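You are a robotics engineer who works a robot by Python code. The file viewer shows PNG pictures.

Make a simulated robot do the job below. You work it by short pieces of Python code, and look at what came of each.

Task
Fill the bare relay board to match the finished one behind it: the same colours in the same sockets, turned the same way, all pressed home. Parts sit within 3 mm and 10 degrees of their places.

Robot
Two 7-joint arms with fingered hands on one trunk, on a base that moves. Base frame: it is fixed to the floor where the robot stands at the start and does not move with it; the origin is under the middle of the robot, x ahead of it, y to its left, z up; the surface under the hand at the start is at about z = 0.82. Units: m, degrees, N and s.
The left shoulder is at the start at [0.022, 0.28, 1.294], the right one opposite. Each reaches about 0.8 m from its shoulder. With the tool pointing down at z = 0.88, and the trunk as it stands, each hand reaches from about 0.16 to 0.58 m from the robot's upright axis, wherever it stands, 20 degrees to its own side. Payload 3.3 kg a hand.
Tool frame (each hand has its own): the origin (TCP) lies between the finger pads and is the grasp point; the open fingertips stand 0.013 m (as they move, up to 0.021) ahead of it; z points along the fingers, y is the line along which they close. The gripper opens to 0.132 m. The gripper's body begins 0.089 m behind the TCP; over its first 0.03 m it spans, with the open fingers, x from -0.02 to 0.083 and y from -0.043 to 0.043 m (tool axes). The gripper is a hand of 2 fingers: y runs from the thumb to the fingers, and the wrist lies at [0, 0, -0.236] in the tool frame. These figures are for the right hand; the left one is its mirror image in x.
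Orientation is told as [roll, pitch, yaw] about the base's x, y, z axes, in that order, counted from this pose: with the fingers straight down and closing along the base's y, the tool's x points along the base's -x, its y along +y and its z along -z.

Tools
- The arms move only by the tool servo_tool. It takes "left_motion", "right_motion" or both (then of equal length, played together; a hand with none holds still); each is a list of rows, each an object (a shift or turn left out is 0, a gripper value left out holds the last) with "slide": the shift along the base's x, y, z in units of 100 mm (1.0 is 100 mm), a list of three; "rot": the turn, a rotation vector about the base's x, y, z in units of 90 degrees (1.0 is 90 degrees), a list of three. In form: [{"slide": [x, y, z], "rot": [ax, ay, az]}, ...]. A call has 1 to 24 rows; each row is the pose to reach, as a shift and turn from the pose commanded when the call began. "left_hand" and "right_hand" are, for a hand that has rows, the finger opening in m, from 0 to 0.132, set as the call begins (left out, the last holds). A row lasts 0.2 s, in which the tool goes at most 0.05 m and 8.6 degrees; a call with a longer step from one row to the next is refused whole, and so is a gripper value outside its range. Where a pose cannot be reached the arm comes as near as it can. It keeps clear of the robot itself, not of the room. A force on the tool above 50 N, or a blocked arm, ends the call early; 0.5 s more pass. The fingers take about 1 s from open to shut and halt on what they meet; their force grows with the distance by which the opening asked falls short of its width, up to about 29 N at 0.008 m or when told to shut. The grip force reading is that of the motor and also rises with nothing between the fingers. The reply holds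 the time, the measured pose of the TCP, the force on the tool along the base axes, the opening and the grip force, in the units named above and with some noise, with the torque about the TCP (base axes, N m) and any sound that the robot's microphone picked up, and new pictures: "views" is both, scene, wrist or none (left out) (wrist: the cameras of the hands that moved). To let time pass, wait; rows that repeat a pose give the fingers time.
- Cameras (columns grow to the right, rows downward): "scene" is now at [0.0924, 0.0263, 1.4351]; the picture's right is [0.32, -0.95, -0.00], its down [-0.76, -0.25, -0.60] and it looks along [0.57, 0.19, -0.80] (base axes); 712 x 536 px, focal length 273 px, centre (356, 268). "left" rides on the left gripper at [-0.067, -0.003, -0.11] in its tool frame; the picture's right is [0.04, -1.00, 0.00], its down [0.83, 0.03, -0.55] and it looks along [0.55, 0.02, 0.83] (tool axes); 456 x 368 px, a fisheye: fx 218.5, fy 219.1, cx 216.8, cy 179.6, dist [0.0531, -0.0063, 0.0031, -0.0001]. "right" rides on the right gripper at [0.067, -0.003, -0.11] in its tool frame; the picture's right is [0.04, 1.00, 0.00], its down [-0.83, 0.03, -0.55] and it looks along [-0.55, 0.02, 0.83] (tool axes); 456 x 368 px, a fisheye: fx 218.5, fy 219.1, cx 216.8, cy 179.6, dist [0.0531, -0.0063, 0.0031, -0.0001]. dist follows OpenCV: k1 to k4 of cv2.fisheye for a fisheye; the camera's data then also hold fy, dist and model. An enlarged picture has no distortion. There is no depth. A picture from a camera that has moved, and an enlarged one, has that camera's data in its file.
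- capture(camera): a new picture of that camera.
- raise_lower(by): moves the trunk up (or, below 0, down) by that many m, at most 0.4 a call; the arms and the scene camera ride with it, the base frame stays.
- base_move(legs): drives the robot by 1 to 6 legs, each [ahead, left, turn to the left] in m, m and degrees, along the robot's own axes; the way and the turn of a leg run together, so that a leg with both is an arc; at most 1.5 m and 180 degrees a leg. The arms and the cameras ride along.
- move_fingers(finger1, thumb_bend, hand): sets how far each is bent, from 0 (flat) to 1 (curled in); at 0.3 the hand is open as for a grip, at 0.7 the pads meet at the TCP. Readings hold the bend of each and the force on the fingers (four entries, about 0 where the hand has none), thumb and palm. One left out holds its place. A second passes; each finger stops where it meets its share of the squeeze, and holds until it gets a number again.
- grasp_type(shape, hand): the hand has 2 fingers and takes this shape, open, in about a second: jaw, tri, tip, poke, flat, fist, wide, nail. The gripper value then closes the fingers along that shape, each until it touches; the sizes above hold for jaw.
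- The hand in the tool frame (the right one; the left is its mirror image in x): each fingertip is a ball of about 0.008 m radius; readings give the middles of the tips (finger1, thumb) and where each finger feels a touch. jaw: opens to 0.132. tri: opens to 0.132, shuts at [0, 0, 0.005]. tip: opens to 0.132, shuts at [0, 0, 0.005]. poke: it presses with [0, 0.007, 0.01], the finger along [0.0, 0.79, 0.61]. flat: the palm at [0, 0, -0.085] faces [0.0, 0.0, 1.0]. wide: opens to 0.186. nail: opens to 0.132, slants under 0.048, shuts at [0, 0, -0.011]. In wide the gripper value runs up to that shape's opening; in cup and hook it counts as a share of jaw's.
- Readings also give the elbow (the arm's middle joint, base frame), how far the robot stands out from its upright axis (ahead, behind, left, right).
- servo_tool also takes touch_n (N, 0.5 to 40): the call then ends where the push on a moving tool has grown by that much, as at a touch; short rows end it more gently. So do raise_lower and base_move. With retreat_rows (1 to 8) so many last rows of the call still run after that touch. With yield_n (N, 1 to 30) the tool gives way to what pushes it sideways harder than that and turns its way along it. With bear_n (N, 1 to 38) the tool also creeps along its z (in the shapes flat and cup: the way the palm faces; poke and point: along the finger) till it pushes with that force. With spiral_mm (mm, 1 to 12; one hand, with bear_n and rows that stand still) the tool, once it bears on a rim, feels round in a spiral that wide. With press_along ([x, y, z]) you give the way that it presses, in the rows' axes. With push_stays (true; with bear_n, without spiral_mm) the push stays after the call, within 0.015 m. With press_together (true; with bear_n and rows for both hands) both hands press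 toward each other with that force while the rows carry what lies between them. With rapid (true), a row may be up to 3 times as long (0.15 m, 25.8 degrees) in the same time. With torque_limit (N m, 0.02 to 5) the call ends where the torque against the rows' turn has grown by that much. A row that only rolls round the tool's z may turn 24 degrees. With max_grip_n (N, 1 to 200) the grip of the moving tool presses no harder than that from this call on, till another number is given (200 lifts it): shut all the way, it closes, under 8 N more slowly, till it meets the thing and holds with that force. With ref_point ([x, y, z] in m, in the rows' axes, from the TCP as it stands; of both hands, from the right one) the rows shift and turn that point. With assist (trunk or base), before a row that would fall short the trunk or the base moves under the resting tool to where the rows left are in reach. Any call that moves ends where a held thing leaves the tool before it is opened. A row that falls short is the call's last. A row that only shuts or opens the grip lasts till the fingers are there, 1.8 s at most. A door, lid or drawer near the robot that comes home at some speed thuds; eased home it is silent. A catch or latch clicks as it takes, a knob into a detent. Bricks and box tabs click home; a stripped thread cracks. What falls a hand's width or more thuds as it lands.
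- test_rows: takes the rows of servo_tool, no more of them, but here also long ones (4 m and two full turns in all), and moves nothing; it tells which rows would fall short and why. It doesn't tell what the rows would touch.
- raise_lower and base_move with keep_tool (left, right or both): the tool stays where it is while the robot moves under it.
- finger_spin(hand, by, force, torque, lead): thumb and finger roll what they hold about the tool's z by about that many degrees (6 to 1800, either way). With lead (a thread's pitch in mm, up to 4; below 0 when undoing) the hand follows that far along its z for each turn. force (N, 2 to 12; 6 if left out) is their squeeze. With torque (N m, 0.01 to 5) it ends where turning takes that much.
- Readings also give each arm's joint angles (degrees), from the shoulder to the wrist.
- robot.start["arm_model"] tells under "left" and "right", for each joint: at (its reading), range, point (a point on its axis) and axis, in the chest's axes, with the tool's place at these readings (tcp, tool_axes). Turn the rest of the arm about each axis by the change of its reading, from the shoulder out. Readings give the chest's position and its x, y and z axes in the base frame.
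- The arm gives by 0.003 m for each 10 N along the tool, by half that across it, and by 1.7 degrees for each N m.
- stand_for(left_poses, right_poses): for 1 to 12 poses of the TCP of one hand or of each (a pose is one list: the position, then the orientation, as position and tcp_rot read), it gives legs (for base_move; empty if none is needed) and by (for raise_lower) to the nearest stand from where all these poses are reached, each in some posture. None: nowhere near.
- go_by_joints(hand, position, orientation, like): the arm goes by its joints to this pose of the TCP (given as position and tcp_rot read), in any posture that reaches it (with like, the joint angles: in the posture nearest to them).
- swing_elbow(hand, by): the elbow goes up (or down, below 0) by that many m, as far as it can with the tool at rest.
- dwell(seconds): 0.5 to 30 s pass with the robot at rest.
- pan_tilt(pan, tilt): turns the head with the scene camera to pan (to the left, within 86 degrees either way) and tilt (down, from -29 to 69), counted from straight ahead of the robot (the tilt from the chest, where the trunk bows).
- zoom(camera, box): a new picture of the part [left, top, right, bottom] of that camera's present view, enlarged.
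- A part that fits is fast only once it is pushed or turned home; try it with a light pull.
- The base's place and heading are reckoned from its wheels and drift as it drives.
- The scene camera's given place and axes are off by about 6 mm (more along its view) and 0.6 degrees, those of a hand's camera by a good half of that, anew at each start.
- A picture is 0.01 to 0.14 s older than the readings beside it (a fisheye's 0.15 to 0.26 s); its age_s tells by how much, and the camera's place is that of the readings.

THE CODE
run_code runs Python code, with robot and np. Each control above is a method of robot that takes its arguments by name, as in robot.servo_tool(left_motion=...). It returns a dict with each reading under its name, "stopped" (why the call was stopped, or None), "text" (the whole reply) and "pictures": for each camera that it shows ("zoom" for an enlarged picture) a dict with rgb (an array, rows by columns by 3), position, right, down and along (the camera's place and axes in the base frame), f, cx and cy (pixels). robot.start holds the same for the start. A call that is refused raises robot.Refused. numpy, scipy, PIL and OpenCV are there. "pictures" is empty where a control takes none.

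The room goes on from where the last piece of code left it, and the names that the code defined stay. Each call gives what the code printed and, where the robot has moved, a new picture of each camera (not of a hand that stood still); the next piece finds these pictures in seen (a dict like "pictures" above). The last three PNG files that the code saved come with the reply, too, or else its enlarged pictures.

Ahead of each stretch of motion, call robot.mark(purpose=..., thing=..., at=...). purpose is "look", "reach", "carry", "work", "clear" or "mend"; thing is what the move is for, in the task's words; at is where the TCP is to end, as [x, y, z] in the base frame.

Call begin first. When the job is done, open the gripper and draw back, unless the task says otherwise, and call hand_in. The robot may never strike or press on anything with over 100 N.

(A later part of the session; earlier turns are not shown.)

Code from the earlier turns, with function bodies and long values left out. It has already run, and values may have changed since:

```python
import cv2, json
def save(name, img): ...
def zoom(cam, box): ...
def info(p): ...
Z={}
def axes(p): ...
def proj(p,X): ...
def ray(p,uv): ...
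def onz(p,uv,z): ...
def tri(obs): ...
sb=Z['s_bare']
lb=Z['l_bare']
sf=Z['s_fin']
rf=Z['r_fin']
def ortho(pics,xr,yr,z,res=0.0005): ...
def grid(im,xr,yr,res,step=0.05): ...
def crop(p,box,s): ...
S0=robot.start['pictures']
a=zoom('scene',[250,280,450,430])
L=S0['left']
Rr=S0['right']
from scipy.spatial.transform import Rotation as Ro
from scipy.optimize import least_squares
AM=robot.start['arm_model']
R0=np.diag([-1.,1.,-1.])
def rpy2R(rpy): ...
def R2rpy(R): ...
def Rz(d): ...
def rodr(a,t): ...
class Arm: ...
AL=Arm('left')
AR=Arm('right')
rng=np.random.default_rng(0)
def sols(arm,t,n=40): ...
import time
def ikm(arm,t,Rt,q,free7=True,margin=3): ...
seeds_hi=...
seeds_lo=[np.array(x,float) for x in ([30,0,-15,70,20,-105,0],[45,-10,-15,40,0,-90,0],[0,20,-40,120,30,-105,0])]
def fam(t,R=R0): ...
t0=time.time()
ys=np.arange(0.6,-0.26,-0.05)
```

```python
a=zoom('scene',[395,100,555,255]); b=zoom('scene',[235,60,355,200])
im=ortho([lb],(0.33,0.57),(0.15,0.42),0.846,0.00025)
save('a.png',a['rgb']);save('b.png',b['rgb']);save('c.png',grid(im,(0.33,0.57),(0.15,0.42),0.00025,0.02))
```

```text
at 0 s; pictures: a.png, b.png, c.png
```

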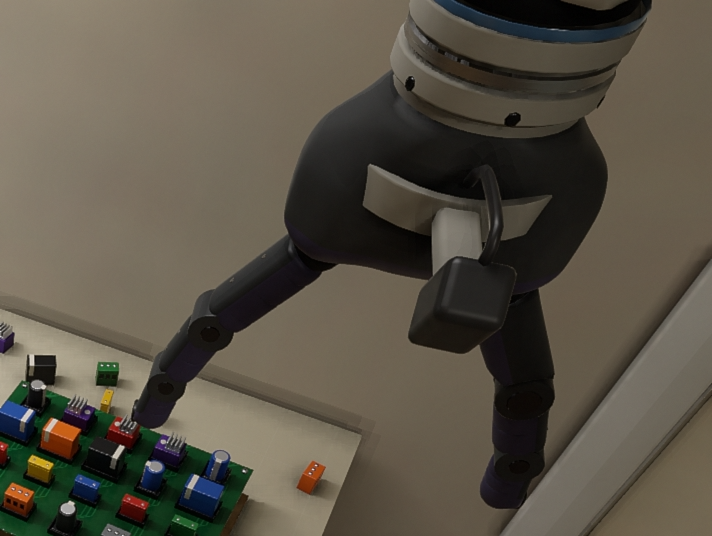

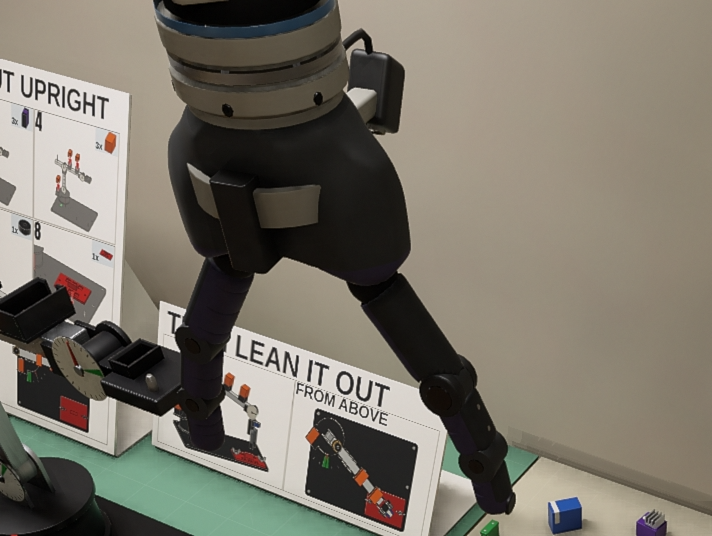

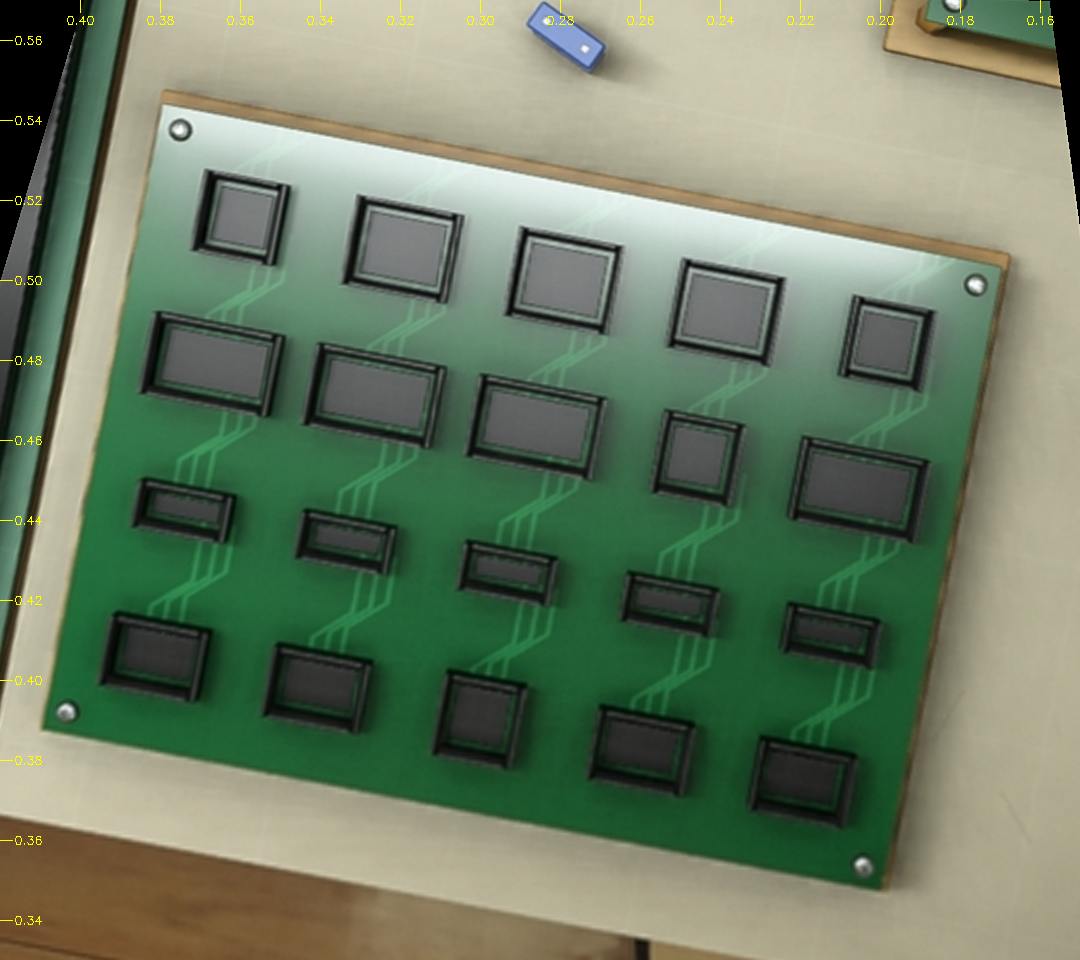

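```python
for z in np.arange(0.5,1.0,0.05):
    print('%.2f'%z,'tan',onz(L,np.array((708,548))/2.5,z).round(3)[:2],onz(L,np.array((690,655))/2.5,z).round(3)[:2],'grey',onz(L,np.array((650,433))/2.5,z).round(3)[:2],onz(L,np.array((637,565))/2.5,z).round(3)[:2])
# bundle adjustment of the three start cameras
sa=Z['s_all']; ra=Z['r_fin']
pts={ # name: list of (cam, pic, uv)
 'b0':[('s',sb,(266,61)),('l',lb,(59.5,97.5))],
 'b1':[('s',sb,(626,224)),('l',lb,(407.5,161.5)),('r',rf,(397,62.5))],
 'b2':[('s',sb,(447,482)),('l',lb,(351,400))],
 'b3':[('s',sb,(62,281)),('l',lb,(69,358))],
 'f2':[('s',sf,(494,436)),('r',rf,(88,103))],
 'f1':[('s',sf,(611,215)),('r',rf,(32,289))],
 'f3':[('s',sf,(87,256)),('l',lb,(410,3))],
}
l2=zoom('left',[255,0,395,165]); r2=zoom('right',[185,5,310,130]); s2=zoom('scene',[345,268,463,385])
save('a.png',cv2.resize(l2['rgb'],None,fx=2,fy=2,interpolation=cv2.INTER_CUBIC));save('b.png',cv2.resize(r2['rgb'],None,fx=2,fy=2,interpolation=cv2.INTER_CUBIC));save('c.png',cv2.resize(s2['rgb'],None,fx=2,fy=2,interpolation=cv2.INTER_CUBIC))
```

```text
0.50 tan [-0.241 -0.039] [-0.605 -0.055] grey [0.031 0.099] [-0.277  0.101]
0.55 tan [-0.191 -0.02 ] [-0.531 -0.035] grey [0.063 0.109] [-0.225  0.111]
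0.60 tan [-0.141 -0.   ] [-0.458 -0.014] grey [0.094 0.12 ] [-0.173  0.122]
0.65 tan [-0.092  0.02 ] [-0.384  0.007] grey [0.126 0.13 ] [-0.121  0.132]
0.70 tan [-0.042  0.039] [-0.31   0.028] grey [0.158 0.141] [-0.069  0.142]
0.75 tan [0.007 0.059] [-0.237  0.048] grey [0.189 0.151] [-0.017  0.153]
0.80 tan [0.057 0.078] [-0.163  0.069] grey [0.221 0.162] [0.035 0.163]
0.85 tan [0.107 0.098] [-0.089  0.09 ] grey [0.253 0.173] [0.087 0.174]
0.90 tan [0.156 0.118] [-0.016  0.11 ] grey [0.284 0.183] [0.139 0.184]
0.95 tan [0.206 0.137] [0.058 0.131] grey [0.316 0.194] [0.191 0.194]
at 0 s; pictures: a.png, b.png, c.png
```

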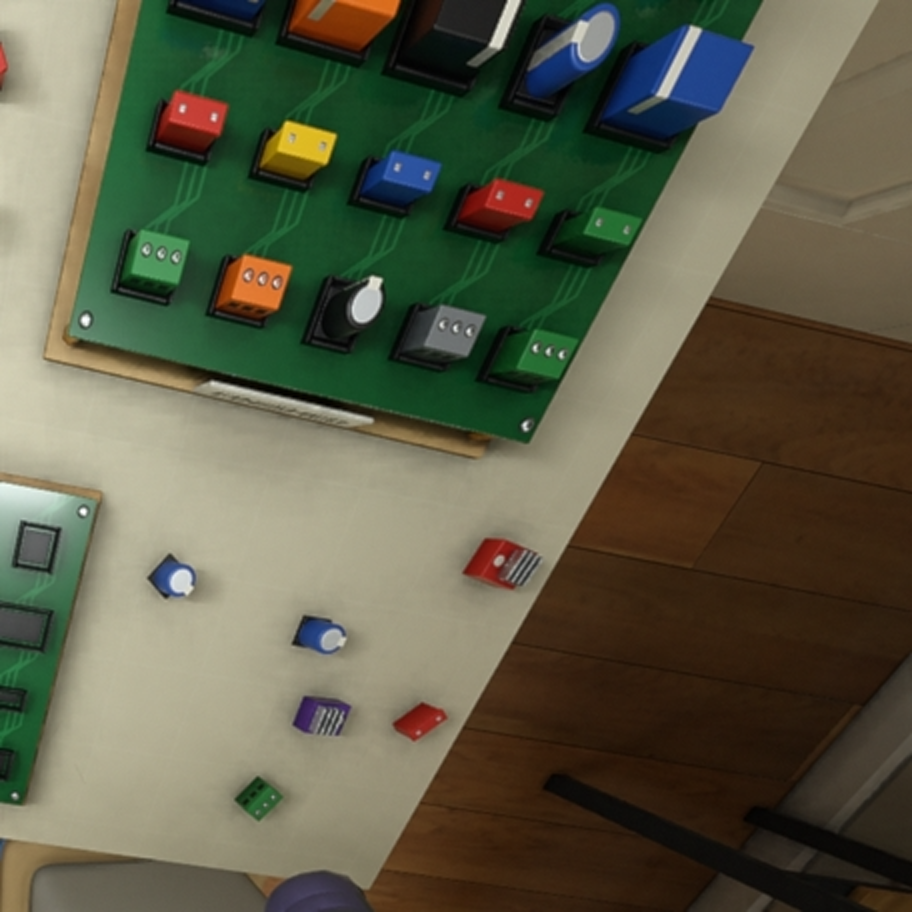

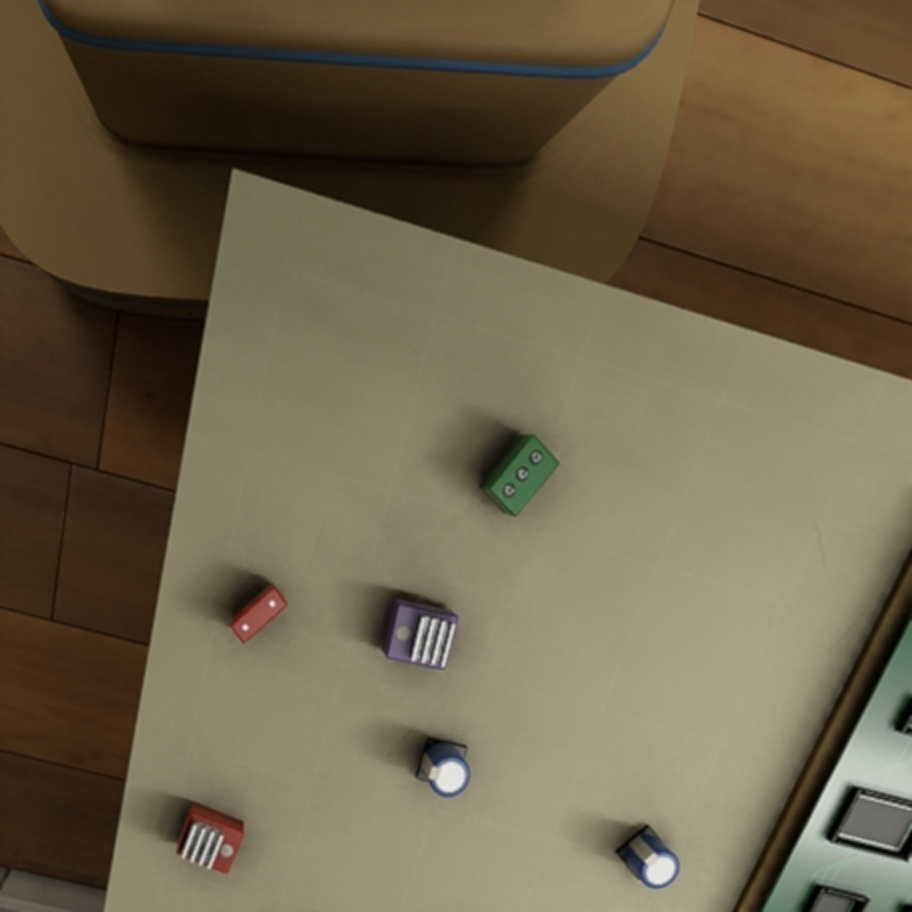

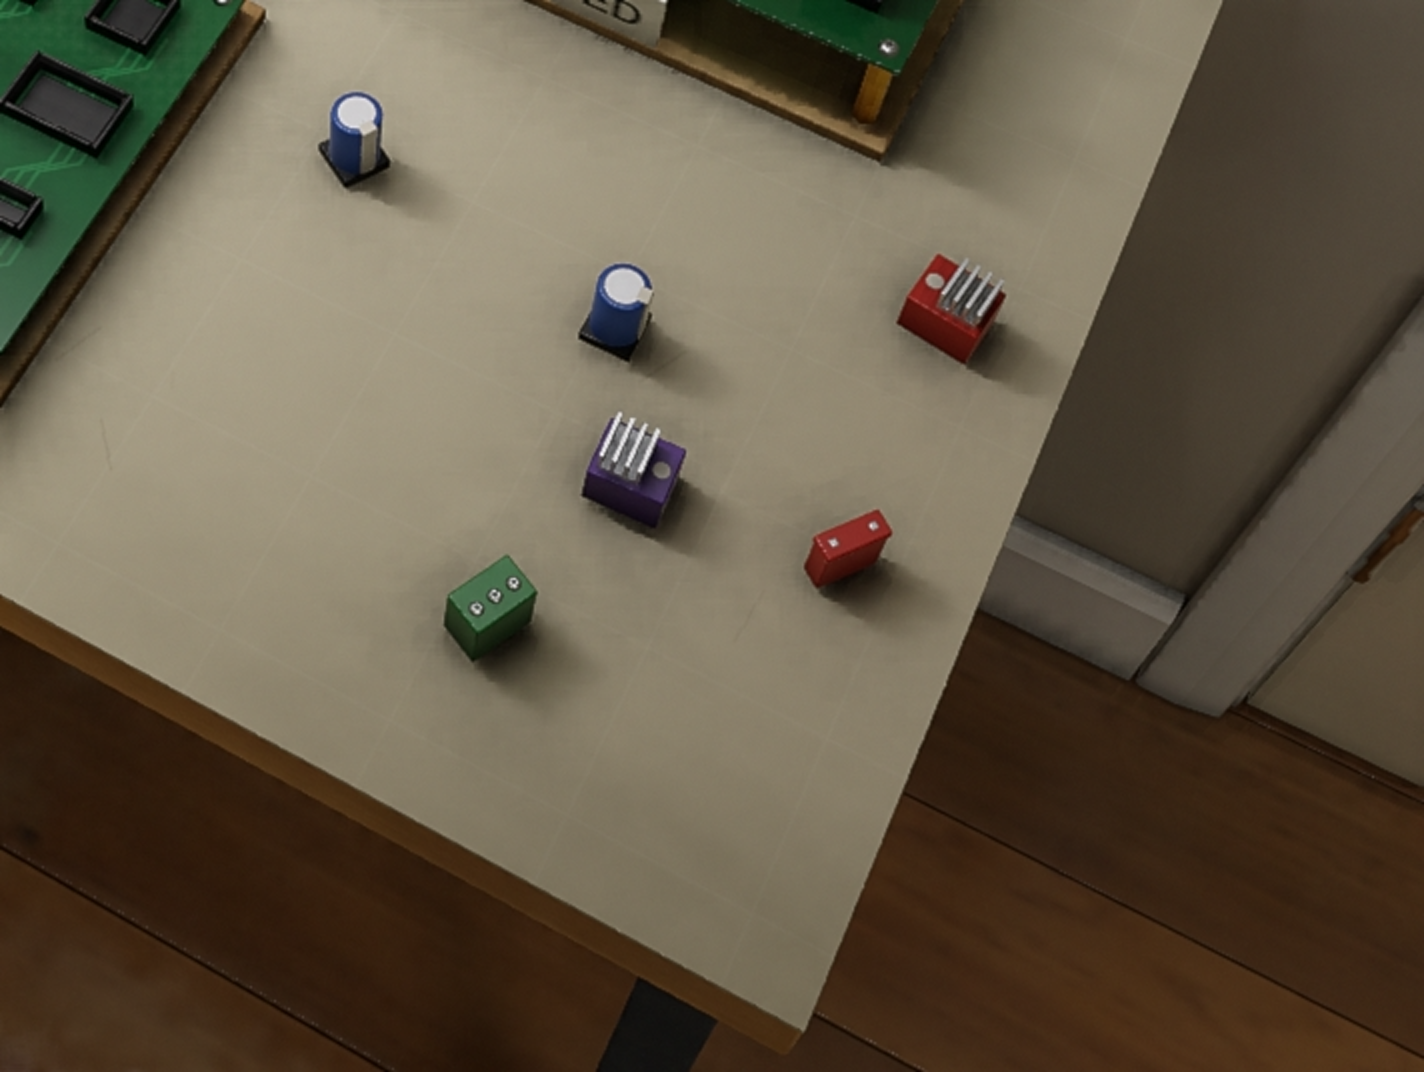

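```python
def h(u,v): return (u/2,v/2)
pts['b1'].append(('l',l2,h(83,511))); pts['b2'].append(('l',l2,h(15,796)))
pts['f3']=[('s',sf,(87,256)),('l',l2,h(85,320))]; pts['f2']+= [('l',l2,h(527,425))]
pts.update({
'corner':[('l',l2,h(368,890)),('r',r2,h(233,169)),('s',s2,h(803,1030))],
'gt0':[('r',r2,h(536,457)),('s',s2,h(476,608))],
'gt2':[('r',r2,h(509,490)),('s',s2,h(513,582))],
'rf0':[('l',l2,h(413,728)),('r',r2,h(272,604)),('s',s2,h(833,542))],
'rf1':[('l',l2,h(437,716)),('r',r2,h(245,627)),('s',s2,h(873,525))],
'pd':[('r',r2,h(403,633)),('s',s2,h(661,470))],
'rd':[('l',l2,h(499,560)),('r',r2,h(227,850)),('s',s2,h(934,281))],
'cap2':[('l',l2,h(333,640)),('r',r2,h(450,776)),('s',s2,h(624,285))],
'cap1':[('l',l2,h(181,580)),('r',r2,h(659,871)),('s',s2,h(356,111))],
'fcap':[('l',l2,h(367,301)),('r',rf,(242,185)),('s',sf,(305.5,281))],
'fcapb':[('l',l2,h(596,37)),('r',rf,(141,267)),('s',sf,(458,207.5))],
})
def corr(p,d):
    q=dict(p); A=axes(p); q['position']=np.asarray(p['position'])+d[:3]@A
    A2=Ro.from_rotvec(d[3:]).as_matrix().T@A
    q['right'],q['down'],q['along']=A2; return q
names=list(pts); X0=np.array([tri([(p,uv) for c,p,uv in pts[n]])[0] for n in names])
ci={'s':0,'l':1,'r':2}; sg=np.array([[.004]*2+[.006]+[np.radians(.4)]*3,[.0025]*3+[np.radians(.25)]*3,[.0025]*3+[np.radians(.25)]*3])
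def res(x):
    D=x[:18].reshape(3,6); X=x[18:].reshape(-1,3); r=list((D/sg).ravel())
    for n,P in zip(names,X):
        for c,p,uv in pts[n]: r+=list((proj(corr(p,D[ci[c]]),P)-np.array(uv)-0.5)/0.6)
    return np.array(r)
sol=least_squares(res,np.r_[np.zeros(18),X0.ravel()],x_scale=0.001)
D0=sol.x[:18].reshape(3,6); print(D0[:,:3]*1000,np.degrees(D0[:,3:])); print('rms',np.sqrt(np.mean(sol.fun[18:]**2))*0.6)
PX=dict(zip(names,sol.x[18:].reshape(-1,3)))
for n in names: print(n,PX[n])
print(np.linalg.norm(PX['b0']-PX['b1']),np.linalg.norm(PX['b2']-PX['b1']))
```

```text
[[ 1.6405  0.9382 -2.9865]
 [ 1.632  -2.7604 -0.496 ]
 [ 2.6171 -1.1808 -1.8926]] [[-0.129   0.3138  0.249 ]
 [ 0.2673  0.1716 -0.0626]
 [ 0.1926  0.2634 -0.0034]]
rms 0.3280204993499181
b0 [0.5414 0.372  0.8466]
b1 [0.5036 0.1735 0.8451]
b2 [0.3575 0.2008 0.8446]
b3 [0.396  0.4    0.8453]
f2 [ 0.5285 -0.0153  0.8681]
f1 [ 0.6692 -0.0454  0.8734]
f3 [0.5707 0.183  0.8694]
corner [ 0.2746 -0.0473  0.8272]
gt0 [0.3424 0.0516 0.8471]
gt2 [0.3517 0.0445 0.8475]
rf0 [ 0.3889 -0.0298  0.8434]
rf1 [ 0.3959 -0.0387  0.8454]
pd [0.3956 0.0161 0.8429]
rd [ 0.4737 -0.0423  0.8436]
cap2 [0.4403 0.0375 0.8533]
cap1 [0.4719 0.1221 0.8527]
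fcap [0.5685 0.0799 0.8912]
fcapb [0.6315 0.0245 0.8933]
0.2021237670795459 0.1486358125912426
at 0 s; pictures: none, as the robot has not moved
```

```python
def brodr(a,t):
    K=np.array([[0,-a[2],a[1]],[a[2],0,-a[0]],[-a[1],a[0],0]]); return np.eye(3)+np.sin(t)[:,None,None]*K+(1-np.cos(t))[:,None,None]*(K@K)
def bfk(s,Q):
    n=len(Q); R=np.tile(np.eye(3),(n,1,1)); p=np.zeros((n,3)); Ps=[];As=[]
    for i in range(7):
        Ps.append(R@s.P[i]+p); As.append(R@s.A[i])
        Ri=brodr(s.A[i],np.radians(Q[:,i]-s.q0[i])); p=np.einsum('nij,nj->ni',R,s.P[i]-Ri@s.P[i])+p; R=R@Ri
    t=R@s.t+p; Ps=np.stack(Ps,1); As=np.stack(As,1)
    J=np.concatenate([np.cross(As,t[:,None]-Ps),As],2).transpose(0,2,1)
    return t,R@s.T,Ps,J
def bik(s,T,Q,lim,it=80):
    Q=Q.copy()
    for _ in range(it):
        p,R,Ps,J=bfk(s,Q); w=np.cross(R[:,:,2],[0,0,-1.]); e=np.concatenate([T-p,0.3*w],1); J[:,3:]*=0.3
        dq=np.einsum('nji,nj->ni',J,np.linalg.solve(J@J.transpose(0,2,1)+1e-4*np.eye(6),e[...,None])[...,0])
        m=((Q<=lim[:,0])&(dq<0))|((Q>=lim[:,1])&(dq>0)); J=J*(~m)[:,None,:]
        dq=np.degrees(np.einsum('nji,nj->ni',J,np.linalg.solve(J@J.transpose(0,2,1)+1e-4*np.eye(6),e[...,None])[...,0]))
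        dq*=np.minimum(1,15/np.maximum(np.abs(dq).max(1),1e-9))[:,None]; Q=np.clip(Q+dq,lim[:,0],lim[:,1])
    return Q,np.linalg.norm(e,axis=1),Ps
gx=np.arange(-0.1,0.61,0.025); gy=np.arange(0.15,-0.86,-0.025)
MAP={}
lim=AR.lim+np.array([4,-4]); limH=lim.copy(); limH[2,1]=-70; limH[5,0]=-75; limH[4,1]=0
for dz in (-0.33,-0.37,-0.41,-0.45,-0.49):
    T=np.array([(x,y,dz) for x in gx for y in gy]); ok=np.zeros(len(T),bool)
    for s in ([85,25,-120,80,-60,0,0],[80,80,-130,80,-70,10,0],[60,40,-130,130,-60,-30,0]):
        Q,e,Ps=bik(AR,T,np.tile(np.array(s,float),(len(T),1)),limH,50); ok|=e<1e-3
    MAP[dz]=ok.reshape(len(gx),len(gy))
    print('dz',dz,' y 0.15 .. -0.85')
    for i in range(len(gx)-1,-1,-2): print('%5.2f'%gx[i],''.join('H' if o else '.' for o in MAP[dz][i]))
```

```text
dz -0.33  y 0.15 .. -0.85
 0.60 .........................................
 0.55 .........................................
 0.50 ..........HHHHHHHHHHHHHHH................
 0.45 ........HHHHHHHHHHHHHHHHHHHHH............
 0.40 ......HHHHHHHHHHHHHHHHHHHHHHHHH..........
 0.35 .....HHHHHHHHHHHHHHHHHHHHHHHHHHHH........
 0.30 .....HHHHHHHHHHHHHHHHHHHHHHHHHHHHHH......
 0.25 .....HHHHHHHHHHHHHHHHHHHHHHH...HHHHH.....
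 0.20 ......HHHHHHH..........H...HHHHHH..HH....
 0.15 .......HHHH..............HHHHHHHHHHH.H...
 0.10 ..........................HHHHHHHHHHH.H..
 0.05 ...........................HHHHHHHHHHHHH.
-0.00 ...........................HHHHHHHHHHHHH.
-0.05 ..........................HHHHHHHHHHHHHH.
-0.10 ..........................HHHHHHHHHHHHH..
dz -0.37  y 0.15 .. -0.85
 0.60 .........................................
 0.55 .........................................
 0.50 ...........HHHHHHHHHHHHHH................
 0.45 ........HHHHHHHHHHHHHHHHHHHHH............
 0.40 .......HHHHHHHHHHHHHHHHHHHHHHHH..........
 0.35 .....HHHHHHHHHHHHHHHHHHHHHHHHHHHHH.......
 0.30 .....HHHHHHHHHHHHHHHHHHHHHHHHHHHHHH......
 0.25 .....HHHHHHHHHHHHHHHHHHHHHHHHHHHHHHH.....
 0.20 ......HHHHHHHH.......HHHHHHHHHHHHHHHHH...
 0.15 .......HHHHH............HHHHHHHHHHHHHHH..
 0.10 .........................HHHHHHHHHHHHHH..
 0.05 ..........................HHHHHHHHHHHHHH.
-0.00 ..........................HHHHHHHHHHHHH..
-0.05 ..........................HHHHHHHHHHHHH..
-0.10 .........................HHHHHHHHHHHHH...
dz -0.41  y 0.15 .. -0.85
 0.60 .........................................
 0.55 .........................................
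 0.50 ............HHHHHHHHHHHH.................
 0.45 .........HHHHHHHHHHHHHHHHHHH.............
 0.40 .......HHHHHHHHHHHHHHHHHHHHHHHH..........
 0.35 ......HHHHHHHHHHHHHHHHHHHHHHHHHHH........
 0.30 .....HHHHHHHHHHHHHHHHHHHHHHHHHHHHHH......
 0.25 .....HHHHHHHHHHHHHHHHHHHHHHHHHHHHHHHH....
 0.20 ......HHHHHHHHHHHHHHHHHHHHHHHHHHHHHHHH...
 0.15 .......HHHHHH.........HHHHHHHHHHHHHHHHH..
 0.10 .........HHH............HHHHHHHHHHHHHHH..
 0.05 .........................HHHHHHHHHHHHHH..
-0.00 .........................HHHHHHHHHHHHH...
-0.05 ........................HHHHHHHHHHHHHH...
-0.10 .........................HHHHHHHHHHHH....
dz -0.45  y 0.15 .. -0.85
 0.60 .........................................
 0.55 .........................................
 0.50 ..............HHHHHHHH...................
 0.45 .........HHHHHHHHHHHHHHHHHHH.............
 0.40 .......HHHHHHHHHHHHHHHHHHHHHHHH..........
 0.35 ......HHHHHHHHHHHHHHHHHHHHHHHHHHH........
 0.30 .....HHHHHHHHHHHHHHHHHHHHHHHHHHHHHH......
 0.25 .....HHHHHHHHHHHHHHHHHHHHHHHHHHHHHHH.....
 0.20 .....HHHHHHHHHHHHHHHHHHHHHHHHHHHHHHHH....
 0.15 ......HHHHHHHHHHHHHHHHHHHHHHHHHHHHHHHH...
 0.10 ........HHHHHH.......HHHHHHHHHHHHHHHHH...
 0.05 ......................HHHHHHHHHHHHHHHHH..
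-0.00 .......................HHHHHHHHHHHHHH....
-0.05 .........................HHHHHHHHHHHH....
-0.10 ..........................HHHHHHHHHH.....
dz -0.49  y 0.15 .. -0.85
 0.60 .........................................
 0.55 .........................................
 0.50 .........................................
 0.45 ..........HHHHHHHHHHHHHHHHH..............
 0.40 ........HHHHHHHHHHHHHHHHHHHHHH...........
 0.35 ......HHHHHHHHHHHHHHHHHHHHHHHHHH.........
 0.30 .....HHHHHHHHHHHHHHHHHHHHHHHHHHHHH.......
 0.25 .....HHHHHHHHHHHHHHHHHHHHHHHHHHHHHHH.....
 0.20 .....HHHHHHHHHHHHHHHHHHHHHHHHHHHHHHHH....
 0.15 ......HHHHHHHHHHHHHHHHHHHHHHHHHHHHHHH....
 0.10 .......HHHHHHHHHHHHHHHHHHHHHHHHHHHHHHH...
 0.05 ..........HHHHHHHHHHHHHHHHHHHHHHHHHHHH...
-0.00 .........................HHHHHHHHHH.HH...
-0.05 ...........................HHHHHHHHH.....
-0.10 ............................HHHHHHHH.....
at 0 s; pictures: none, as the robot has not moved
```

```python
from scipy.ndimage import distance_transform_edt, map_coordinates
dzs=sorted(MAP); SD=np.stack([ (distance_transform_edt(MAP[d])-distance_transform_edt(~MAP[d]))*0.025-np.where(MAP[d],0.0125,-0.0125) for d in dzs])
def margin(xy,dz):
    k=np.clip((dz-dzs[0])/0.04,0,4)
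    return map_coordinates(SD,[np.full(len(xy),k),(xy[:,0]-gx[0])/0.025,(gy[0]-xy[:,1])/0.025],order=1,mode='constant',cval=-0.1)
sc=corr(S0['scene'],D0[0]); sac=corr(sa,D0[0]); rfc=corr(rf,D0[2])
ZT=0.827
tops={'relB1':((310,66),.022),'chipP1':((377,78),.014),'relK':((412,102),.022),'termG1':((469,107),.018),'fuseY':((468.5,133),.017),'termO':((645,196),.018),'fuseG':((252,84),.017),'relB2':((330,117),.022),'termS':((263,132),.018),'fuseR1':((314,164),.017),'relO':((222,156),.022),'capK1':((289,187),.026),'fuseB':((233,214),.017),'capB1':((357,328),.026),'capB2':((443,384),.026),'chipR':((550,386),.014),'chipP2':((447,440),.014),'fuseR2':((516,466),.017),'termG2':((400,485),.018)}
PP={k:onz(sac,uv,ZT+hh)[:2] for k,(uv,hh) in tops.items()}
PP['capK2']=onz(rfc,(139,352),ZT+0.026)[:2]
yawT=-10.6; O=PX['corner'][:2]; RT=Rz(yawT)[:2,:2]
toT=lambda p:(np.asarray(p)-O)@RT
for k in PP: print(k,PP[k].round(3),toT(PP[k]).round(3))
bc=np.mean([PX[k][:2] for k in ('b0','b1','b2','b3')],0)
SK=np.array([bc+RT@np.array([(1.5-r)*0.0375,(2-c)*0.0415]) for r in range(4) for c in range(5)])
print('board',toT(bc),'legs',toT(onz(sc,(387,408),0)[:2]),toT(onz(sc,(307,361),0)[:2]),'wall',toT(onz(sc,(440,337),0)[:2]))
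legs=np.array([[0.085+a,v+b] for v in (0.024,0.475,0.525,0.975) for a in (0,0.03) for b in (-0.016,0.016)])
def sdbox(P,hx,hy,r):
    q=np.abs(P)-np.array([hx-r,hy-r]); return np.linalg.norm(np.maximum(q,0),axis=1)+np.minimum(q.max(1),0)-r
edge=np.array([[0,v] for v in np.arange(0,1,0.01)])
def clear(u,v,ph):
    R=Rz(ph)[:2,:2]; o=np.array([u,v])
    return min(sdbox((legs-o)@R,0.28,0.27,0.08).min(), sdbox((edge-o)@R,0.105,0.105,0.02).min()-0.01)
def score(u,v,ph,Zc,parts,mirror=False):
    R=Rz(ph)[:2,:2]; o=np.array([u,v]); m=np.array([1,-1 if mirror else 1])
    P=((toT(np.array([PP[k] for k in parts]))-o)@R-[0.004,0])*m; S=((toT(SK)-o)@R-[0.004,0])*m
    return np.minimum(margin(P,0.845-Zc),margin(P,0.92-Zc)),np.minimum(margin(S,0.86-Zc),margin(S,0.90-Zc))
near=['capB1','capB2','chipR','chipP2','fuseR2','termG2']; far=[k for k in PP if k not in near]
for nm,parts in (('near',near),('far',far),('all',near+far)):
  for mir in (False,True):
    best=[]
    for ph in range(-100,101,5):
        for v in np.arange(-0.1,0.7,0.02):
            for u in np.arange(-0.12,-0.36,-0.01):
                if clear(u,v,ph)>0.02:
                    for uu in (u,u-0.04,u-0.08):
                      for Zc in (1.25,1.293,1.33):
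                        a,b=score(uu,v,ph,Zc,parts,mir); best.append((round(min(a.min(),b.min()),3),round(uu,2),round(v,2),ph,Zc))
                    break
    print(nm,'left' if mir else 'right',[tuple(map(float,b)) for b in sorted(best,reverse=True)[:8]])
print('now',toT([0.0036,0.0013]))
```

```text
relB1 [0.801 0.278] [0.458 0.417]
chipP1 [0.815 0.202] [0.485 0.344]
relK [0.778 0.152] [0.458 0.289]
termG1 [0.794 0.091] [0.485 0.232]
fuseY [0.754 0.083] [0.447 0.217]
termO [ 0.718 -0.104] [0.446 0.026]
fuseG [0.757 0.332] [0.405 0.461]
relB2 [0.727 0.23 ] [0.394 0.355]
termS [0.686 0.292] [0.342 0.409]
fuseR1 [0.659 0.225] [0.328 0.338]
relO [0.635 0.317] [0.288 0.425]
capK1 [0.612 0.235] [0.28 0.34]
fuseB [0.569 0.278] [0.229 0.374]
capB1 [0.472 0.122] [0.163 0.203]
capB2 [0.44  0.038] [0.147 0.114]
chipR [ 0.474 -0.048] [0.196 0.036]
chipP2 [0.398 0.023] [0.108 0.092]
fuseR2 [ 0.391 -0.033] [0.112 0.035]
termG2 [0.347 0.049] [0.054 0.108]
capK2 [0.746 0.039] [0.447 0.172]
board [0.1107 0.3604] legs [0.0848 0.0182] [0.0856 0.4786] wall [ 0.547 -0.09 ]
near right [(0.081, -0.37, 0.44, 40.0, 1.33), (0.075, -0.35, 0.44, 35.0, 1.33), (0.074, -0.37, 0.46, 40.0, 1.33), (0.074, -0.38, 0.44, 45.0, 1.33), (0.073, -0.36, 0.46, 35.0, 1.33), (0.071, -0.23, 0.5, 10.0, 1.33), (0.07, -0.29, 0.48, 20.0, 1.33), (0.07, -0.3, 0.48, 25.0, 1.33)]
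near left [(0.072, -0.38, 0.04, -45.0, 1.33), (0.07, -0.31, -0.06, -20.0, 1.293), (0.07, -0.37, 0.0, -40.0, 1.33), (0.068, -0.26, -0.06, -15.0, 1.33), (0.068, -0.32, -0.06, -25.0, 1.33), (0.067, -0.33, -0.02, -30.0, 1.33), (0.067, -0.33, -0.04, -30.0, 1.33), (0.067, -0.38, 0.02, -45.0, 1.33)]
far right [(0.01, -0.17, 0.22, 65.0, 1.33), (0.01, -0.2, 0.12, 85.0, 1.33), (0.008, -0.17, 0.2, 70.0, 1.33), (0.007, -0.21, 0.1, 90.0, 1.33), (0.006, -0.17, 0.2, 65.0, 1.33), (0.006, -0.2, 0.14, 80.0, 1.33), (0.005, -0.18, 0.18, 70.0, 1.33), (0.004, -0.18, 0.16, 70.0, 1.293)]
far left [(-0.05, -0.29, 0.1, -55.0, 1.33), (-0.051, -0.28, 0.14, -55.0, 1.33), (-0.051, -0.29, 0.06, -50.0, 1.33), (-0.051, -0.29, 0.04, -50.0, 1.33), (-0.051, -0.29, 0.04, -50.0, 1.293), (-0.053, -0.29, 0.12, -55.0, 1.33), (-0.055, -0.29, 0.08, -50.0, 1.33), (-0.055, -0.29, 0.06, -50.0, 1.293)]
all right [(-0.043, -0.27, 0.34, 55.0, 1.33), (-0.045, -0.29, 0.42, 55.0, 1.33), (-0.047, -0.28, 0.36, 55.0, 1.33), (-0.047, -0.28, 0.34, 60.0, 1.33), (-0.047, -0.3, 0.3, 65.0, 1.33), (-0.048, -0.29, 0.4, 55.0, 1.33), (-0.05, -0.31, 0.32, 65.0, 1.33), (-0.051, -0.29, 0.38, 55.0, 1.33)]
all left [(-0.05, -0.29, 0.1, -55.0, 1.33), (-0.051, -0.28, 0.14, -55.0, 1.33), (-0.051, -0.29, 0.06, -50.0, 1.33), (-0.051, -0.29, 0.04, -50.0, 1.33), (-0.051, -0.29, 0.04, -50.0, 1.293), (-0.053, -0.29, 0.12, -55.0, 1.33), (-0.055, -0.29, 0.08, -50.0, 1.33), (-0.055, -0.29, 0.06, -50.0, 1.293)]
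now [-0.2753 -0.0021]
at 0 s; pictures: none, as the robot has not moved
```

```python
allp=near+far
for st in [(-0.35,0.44,35,1.293),(-0.35,0.40,40,1.293),(-0.34,0.38,45,1.293),(-0.33,0.36,45,1.293),(-0.30,0.40,35,1.293),(-0.32,0.38,40,1.293),(-0.17,0.2,70,1.293),(-0.18,0.16,70,1.293),(-0.17,0.2,70,1.33),(-0.2,0.12,85,1.33)]:
    a,b=score(*st,allp); print(st,'clear %.3f'%clear(*st[:3]),'board %.3f'%b.min(),{k:int(x*1000) for k,x in zip(allp,a) if x>-0.01})
    if st[0]>-0.25: print((b.reshape(4,5)*1000).round())
print(proj(S0['scene'],[0.6,0.62,1.0]))
a=zoom('scene',[140,100,300,260])
```

```text
(-0.35, 0.44, 35, 1.293) clear 0.093 board 0.046 {'capB1': 127, 'capB2': 127, 'chipR': 100, 'chipP2': 98, 'fuseR2': 129, 'termG2': 45, 'fuseR1': -5, 'relO': 0, 'capK1': 33, 'fuseB': 58}
(-0.35, 0.4, 40, 1.293) clear 0.097 board 0.034 {'capB1': 109, 'capB2': 102, 'chipR': 127, 'chipP2': 73, 'fuseR2': 100, 'termG2': 21, 'fuseR1': 4, 'relO': -2, 'capK1': 45, 'fuseB': 66}
(-0.34, 0.38, 45, 1.293) clear 0.086 board 0.011 {'capB1': 84, 'capB2': 77, 'chipR': 145, 'chipP2': 47, 'fuseR2': 78, 'termG2': -5, 'fuseR1': 23, 'relO': 17, 'capK1': 65, 'fuseB': 93}
(-0.33, 0.36, 45, 1.293) clear 0.087 board 0.012 {'capB1': 74, 'capB2': 61, 'chipR': 131, 'chipP2': 34, 'fuseR2': 57, 'fuseR1': 25, 'relO': 14, 'capK1': 69, 'fuseB': 88}
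(-0.3, 0.4, 35, 1.293) clear 0.069 board 0.018 {'capB1': 81, 'capB2': 71, 'chipR': 136, 'chipP2': 37, 'fuseR2': 68, 'fuseR1': 13, 'relO': 21, 'capK1': 55, 'fuseB': 97}
(-0.32, 0.38, 40, 1.293) clear 0.081 board 0.019 {'capB1': 79, 'capB2': 70, 'chipR': 140, 'chipP2': 39, 'fuseR2': 64, 'fuseR1': 22, 'relO': 20, 'capK1': 58, 'fuseB': 85}
(-0.17, 0.2, 70, 1.293) clear 0.024 board -0.030 {'relB1': 36, 'chipP1': 56, 'relK': 109, 'termG1': 108, 'fuseY': 146, 'termO': 132, 'fuseG': 47, 'relB2': 121, 'termS': 119, 'fuseR1': 109, 'relO': 132, 'capK1': 74, 'fuseB': 85, 'capK2': 138}
[[142. 103.  64.  25. -14.]
 [130.  91.  51.  12. -27.]
 [126.  85.  45.   5. -30.]
 [130.  91.  52.  14. -23.]]
(-0.18, 0.16, 70, 1.293) clear 0.020 board 0.004 {'relB1': 7, 'chipP1': 21, 'relK': 78, 'termG1': 83, 'fuseY': 123, 'termO': 147, 'fuseG': 8, 'relB2': 91, 'termS': 79, 'fuseR1': 138, 'relO': 96, 'capK1': 113, 'fuseB': 126, 'capK2': 139}
[[124. 144. 105.  66.  27.]
 [128. 131.  92.  53.  14.]
 [125. 125.  84.  43.   4.]
 [115. 126.  88.  48.  11.]]
(-0.17, 0.2, 70, 1.33) clear 0.024 board 0.008 {'relB1': 24, 'chipP1': 45, 'relK': 93, 'termG1': 92, 'fuseY': 133, 'termO': 86, 'fuseG': 27, 'relB2': 106, 'termS': 104, 'fuseR1': 139, 'relO': 124, 'capK1': 104, 'fuseB': 108, 'capK2': 151}
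[[151. 138.  99.  60.  21.]
 [151. 129.  88.  48.   9.]
 [148. 127.  86.  46.   8.]
 [132. 130.  91.  51.  11.]]
(-0.2, 0.12, 85, 1.33) clear 0.021 board 0.014 {'relB1': 10, 'chipP1': 32, 'relK': 87, 'termG1': 84, 'fuseY': 125, 'termO': 45, 'fuseG': 18, 'relB2': 94, 'termS': 89, 'fuseR1': 154, 'relO': 112, 'capK1': 123, 'fuseB': 124, 'capK2': 122}
[[144. 145. 107.  68.  35.]
 [153. 143. 102.  60.  19.]
 [154. 140.  98.  57.  16.]
 [148. 137.  96.  55.  14.]]
[209.3687 166.8126]
at 0 s; pictures: 035_zoom.png
```

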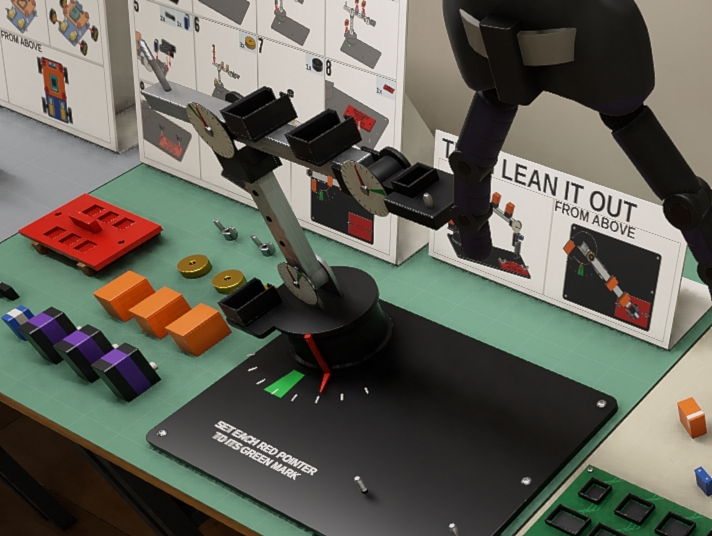

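```python
ma=a
b=zoom('right',[390,170,456,250]); c=zoom('left',[0,0,110,110])
save('a.png',cv2.resize(b['rgb'],None,fx=2,fy=2,interpolation=cv2.INTER_CUBIC)); save('b.png',cv2.resize(c['rgb'],None,fx=2,fy=2,interpolation=cv2.INTER_CUBIC))
mac=corr(ma,D0[0])
print('base',toT(onz(mac,(333,300),ZT+0.04)[:2]),'poster',toT(onz(mac,(668,349),ZT)[:2]),toT(onz(mac,(428,255),ZT)[:2]))
for z in (0.9,0.95,1.0,1.05): print(z,'tip',toT(onz(mac,(455,205),z)[:2]),'poster top',toT(onz(mac,(690,215),z)[:2]))
```

```text
base [0.2322 0.8051] poster [0.3673 0.5062] [0.3698 0.8263]
0.9 tip [0.3801 0.7669] poster top [0.4816 0.5455]
0.95 tip [0.3267 0.6989] poster top [0.4187 0.4981]
1.0 tip [0.2732 0.6308] poster top [0.3557 0.4507]
1.05 tip [0.2197 0.5628] poster top [0.2928 0.4032]
at 0 s; pictures: a.png, b.png
```

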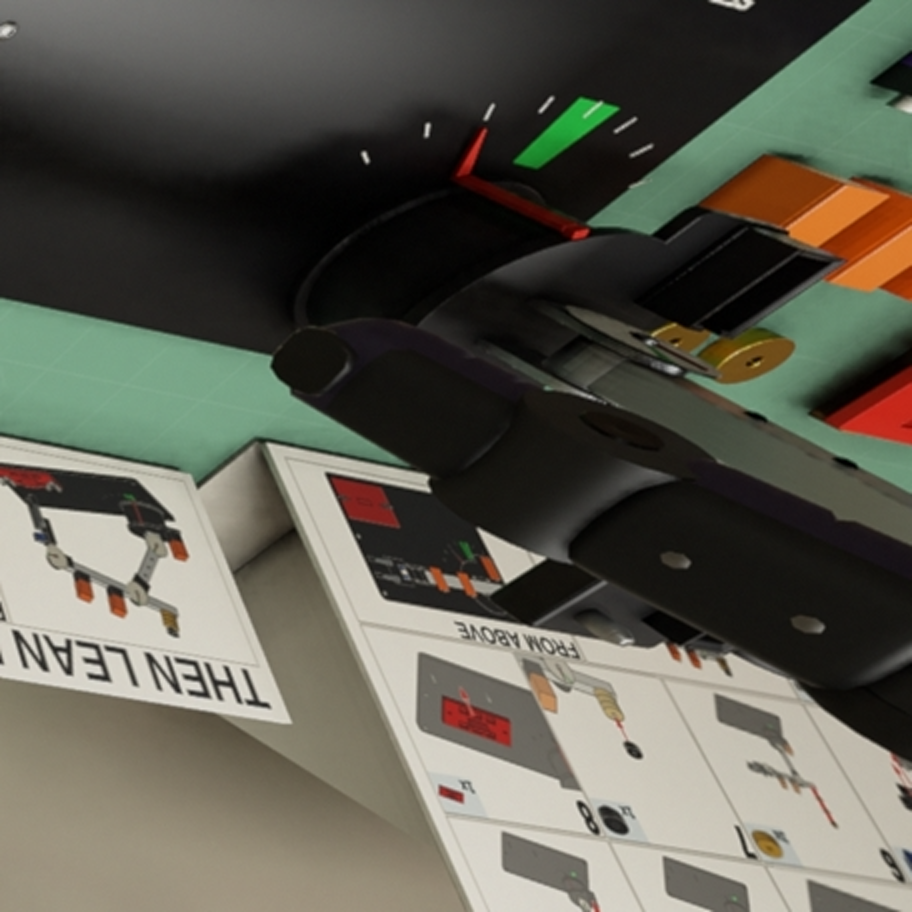

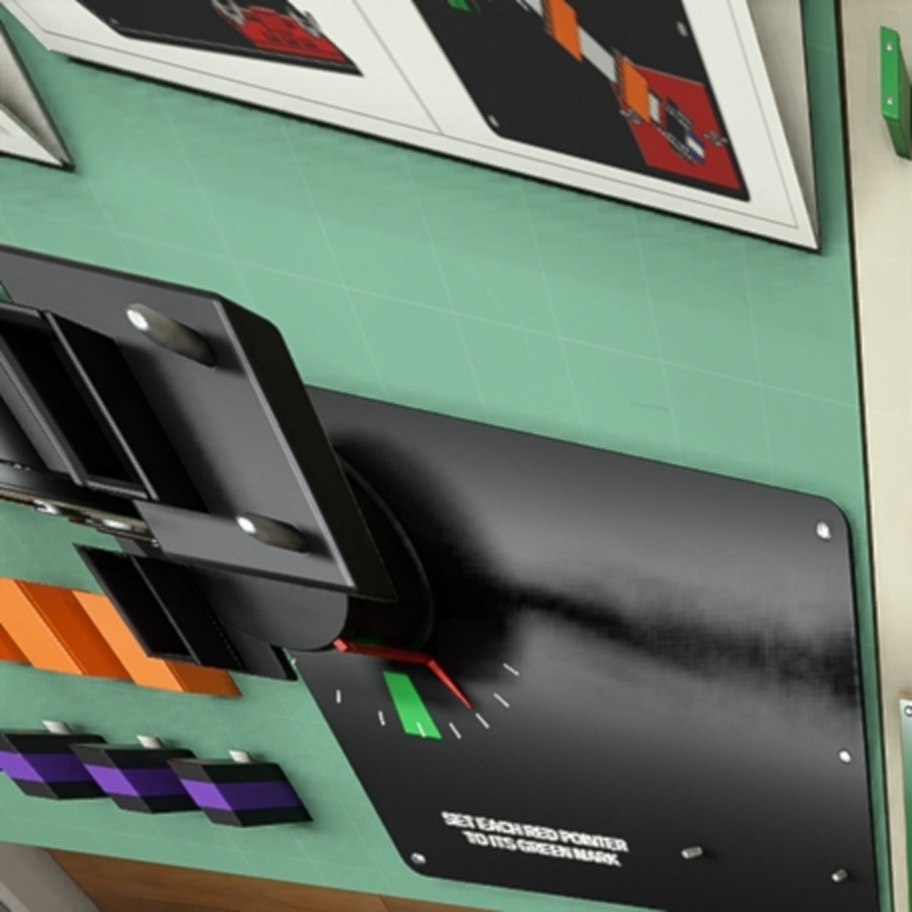

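```python
cc=corr(c,D0[1])
X,e=tri([(mac,(427,194)),(cc,h(247,523))]); print(X,toT(X[:2]),e)
X,e=tri([(mac,(431,220)),(cc,h(352,588))]); print(X,toT(X[:2]),e)
print(toT(onz(cc,h(218,294),X[2])[:2]))
pA=O+RT@np.array([-0.33,0.42]); print(pA, 35+yawT)
```

```text
[0.5694 0.4643 1.073 ] [0.1957 0.5571] [np.float64(0.5), np.float64(0.5)]
[0.5602 0.4612 1.0594] [0.1872 0.5524] [np.float64(0.1), np.float64(0.1)]
[0.2365 0.5515]
[0.0274 0.4262] 24.4
at 0 s; pictures: none, as the robot has not moved
```

```python
robot.mark(purpose='reach',thing='stand in reach of the near parts and the bare relay board',at=[0.41,0.555,1.157])
r=robot.base_move(legs=[[0.105,0.413,24.4]]); print(r['text'])
robot.mark(purpose='look',thing='bare relay board and loose parts',at=list(r['right_position']))
r=robot.pan_tilt(pan=-50,tilt=55); print(r['robot x, y, heading'],r['head pan, tilt'])
```

```text
time: 3.0
left_position: [0.3118, 0.8458, 1.1458]
left_tcp_rot: [-0.2, 0.1, 24.5]
left_ft_force: [-0.1, 0.9, 0.3]
left_wrist_torque: [0.0, -0.02, 0.01]
left_opening: 0.1318
left_finger_force: 0.0
left_shape: jaw
left_bend: [0.3, 0.3]
left_finger forces: [0.1, 0.1, 0.0, 0.0, 0.0, 0.0]
left_fingertips: [[0.0, 0.0735, 0.0046], [0.0003, -0.0749, 0.0049]]
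left_joint angles: [129.7, 20.6, -125.4, 81.7, -76.6, 38.6, -125.8]
left_elbow: [0.0932, 0.8529, 1.4584]
right_position: [0.4057, 0.5534, 1.1587]
right_tcp_rot: [-0.2, 0.2, 24.6]
right_ft_force: [-0.7, -0.3, -0.3]
right_wrist_torque: [-0.01, 0.03, 0.0]
right_opening: 0.1316
right_finger_force: 0.0
right_shape: jaw
right_bend: [0.3, 0.3]
right_finger forces: [0.0, 0.1, 0.0, 0.0, 0.0, 0.1]
right_fingertips: [[-0.0002, 0.0736, 0.0052], [0.0, -0.0745, 0.0048]]
right_joint angles: [125.0, -10.6, -109.3, 63.2, -83.9, 41.6, 70.1]
right_elbow: [0.335, 0.3467, 1.4418]
trunk travel left (down, up): [-0.575, 0.186]
robot x, y, heading: [0.0194, 0.4228, 24.5]
stands out: [0.536, 0.284, 0.44, 0.339]
chest position: [0.0209, 0.4276, 1.2936]
chest axes: [[0.9093, 0.4159, -0.0115], [-0.4159, 0.9094, -0.0019], [0.0097, 0.0065, 0.9999]]
head pan, tilt: [18.5, 53.1]
[0.0194, 0.4225, 24.5] [-49.9, 55.0]
at 5 s; pictures: scene, right, left
```

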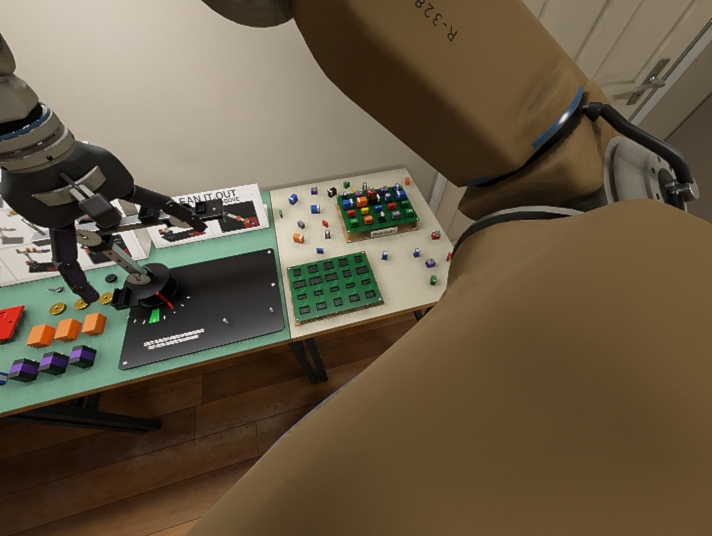

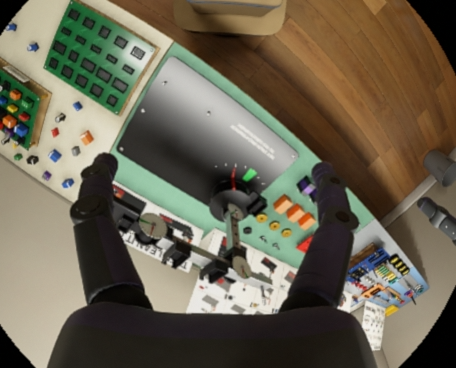

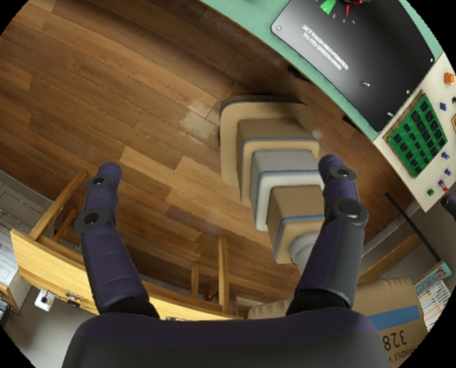

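```python
rows=[]
for i in range(8):
    time.sleep(0.1)
    r=robot.capture(camera='right'); p=r['pictures']['right']
    if i==0: print(r.keys(), r['text'])
    print(r.get('time'),r.get('right_position'),r.get('right_tcp_rot'),p['position'],p['right'],p['along'],p['age_s'])
z=robot.zoom(camera='right',box=[50,0,160,110]); print(z.keys()); info(z['pictures']['zoom'])
print([m for m in dir(robot) if not m.startswith('_')])
```

```text
dict_keys(['stopped', 'text', 'taken', 'pictures']) taken
None None None [0.3454 0.5222 1.2671] [-0.4518  0.8921 -0.0028] [ 0.4931  0.2472 -0.8341] 0.245
None None None [0.3454 0.5222 1.2671] [-0.4518  0.8921 -0.0028] [ 0.4931  0.2472 -0.8341] 0.245
None None None [0.3454 0.5222 1.2671] [-0.4518  0.8921 -0.0028] [ 0.4931  0.2472 -0.8341] 0.245
None None None [0.3454 0.5222 1.2671] [-0.4518  0.8921 -0.0028] [ 0.4931  0.2472 -0.8341] 0.245
None None None [0.3454 0.5222 1.2671] [-0.4518  0.8921 -0.0028] [ 0.4931  0.2472 -0.8341] 0.245
None None None [0.3454 0.5222 1.2671] [-0.4518  0.8921 -0.0028] [ 0.4931  0.2472 -0.8341] 0.245
None None None [0.3454 0.5222 1.2671] [-0.4518  0.8921 -0.0028] [ 0.4931  0.2472 -0.8341] 0.245
None None None [0.3454 0.5222 1.2671] [-0.4518  0.8921 -0.0028] [ 0.4931  0.2472 -0.8341] 0.245
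dict_keys(['stopped', 'text', '2.14 times; it has an f, cx and cy of its own', 'pictures'])
{'position': array([0.3454, 0.5222, 1.2671]), 'right': array([-0.4518,  0.8921, -0.0028]), 'down': array([0.7434, 0.3783, 0.5516]), 'along': array([ 0.4931,  0.2472, -0.8341]), 'f': 467.9, 'cx': 576.8, 'cy': 611.9, 'age_s': 0.245, 'rgb': (456, 456, 3)}
['Refused', 'start']
at 5 s; pictures: 049_zoom.png
```

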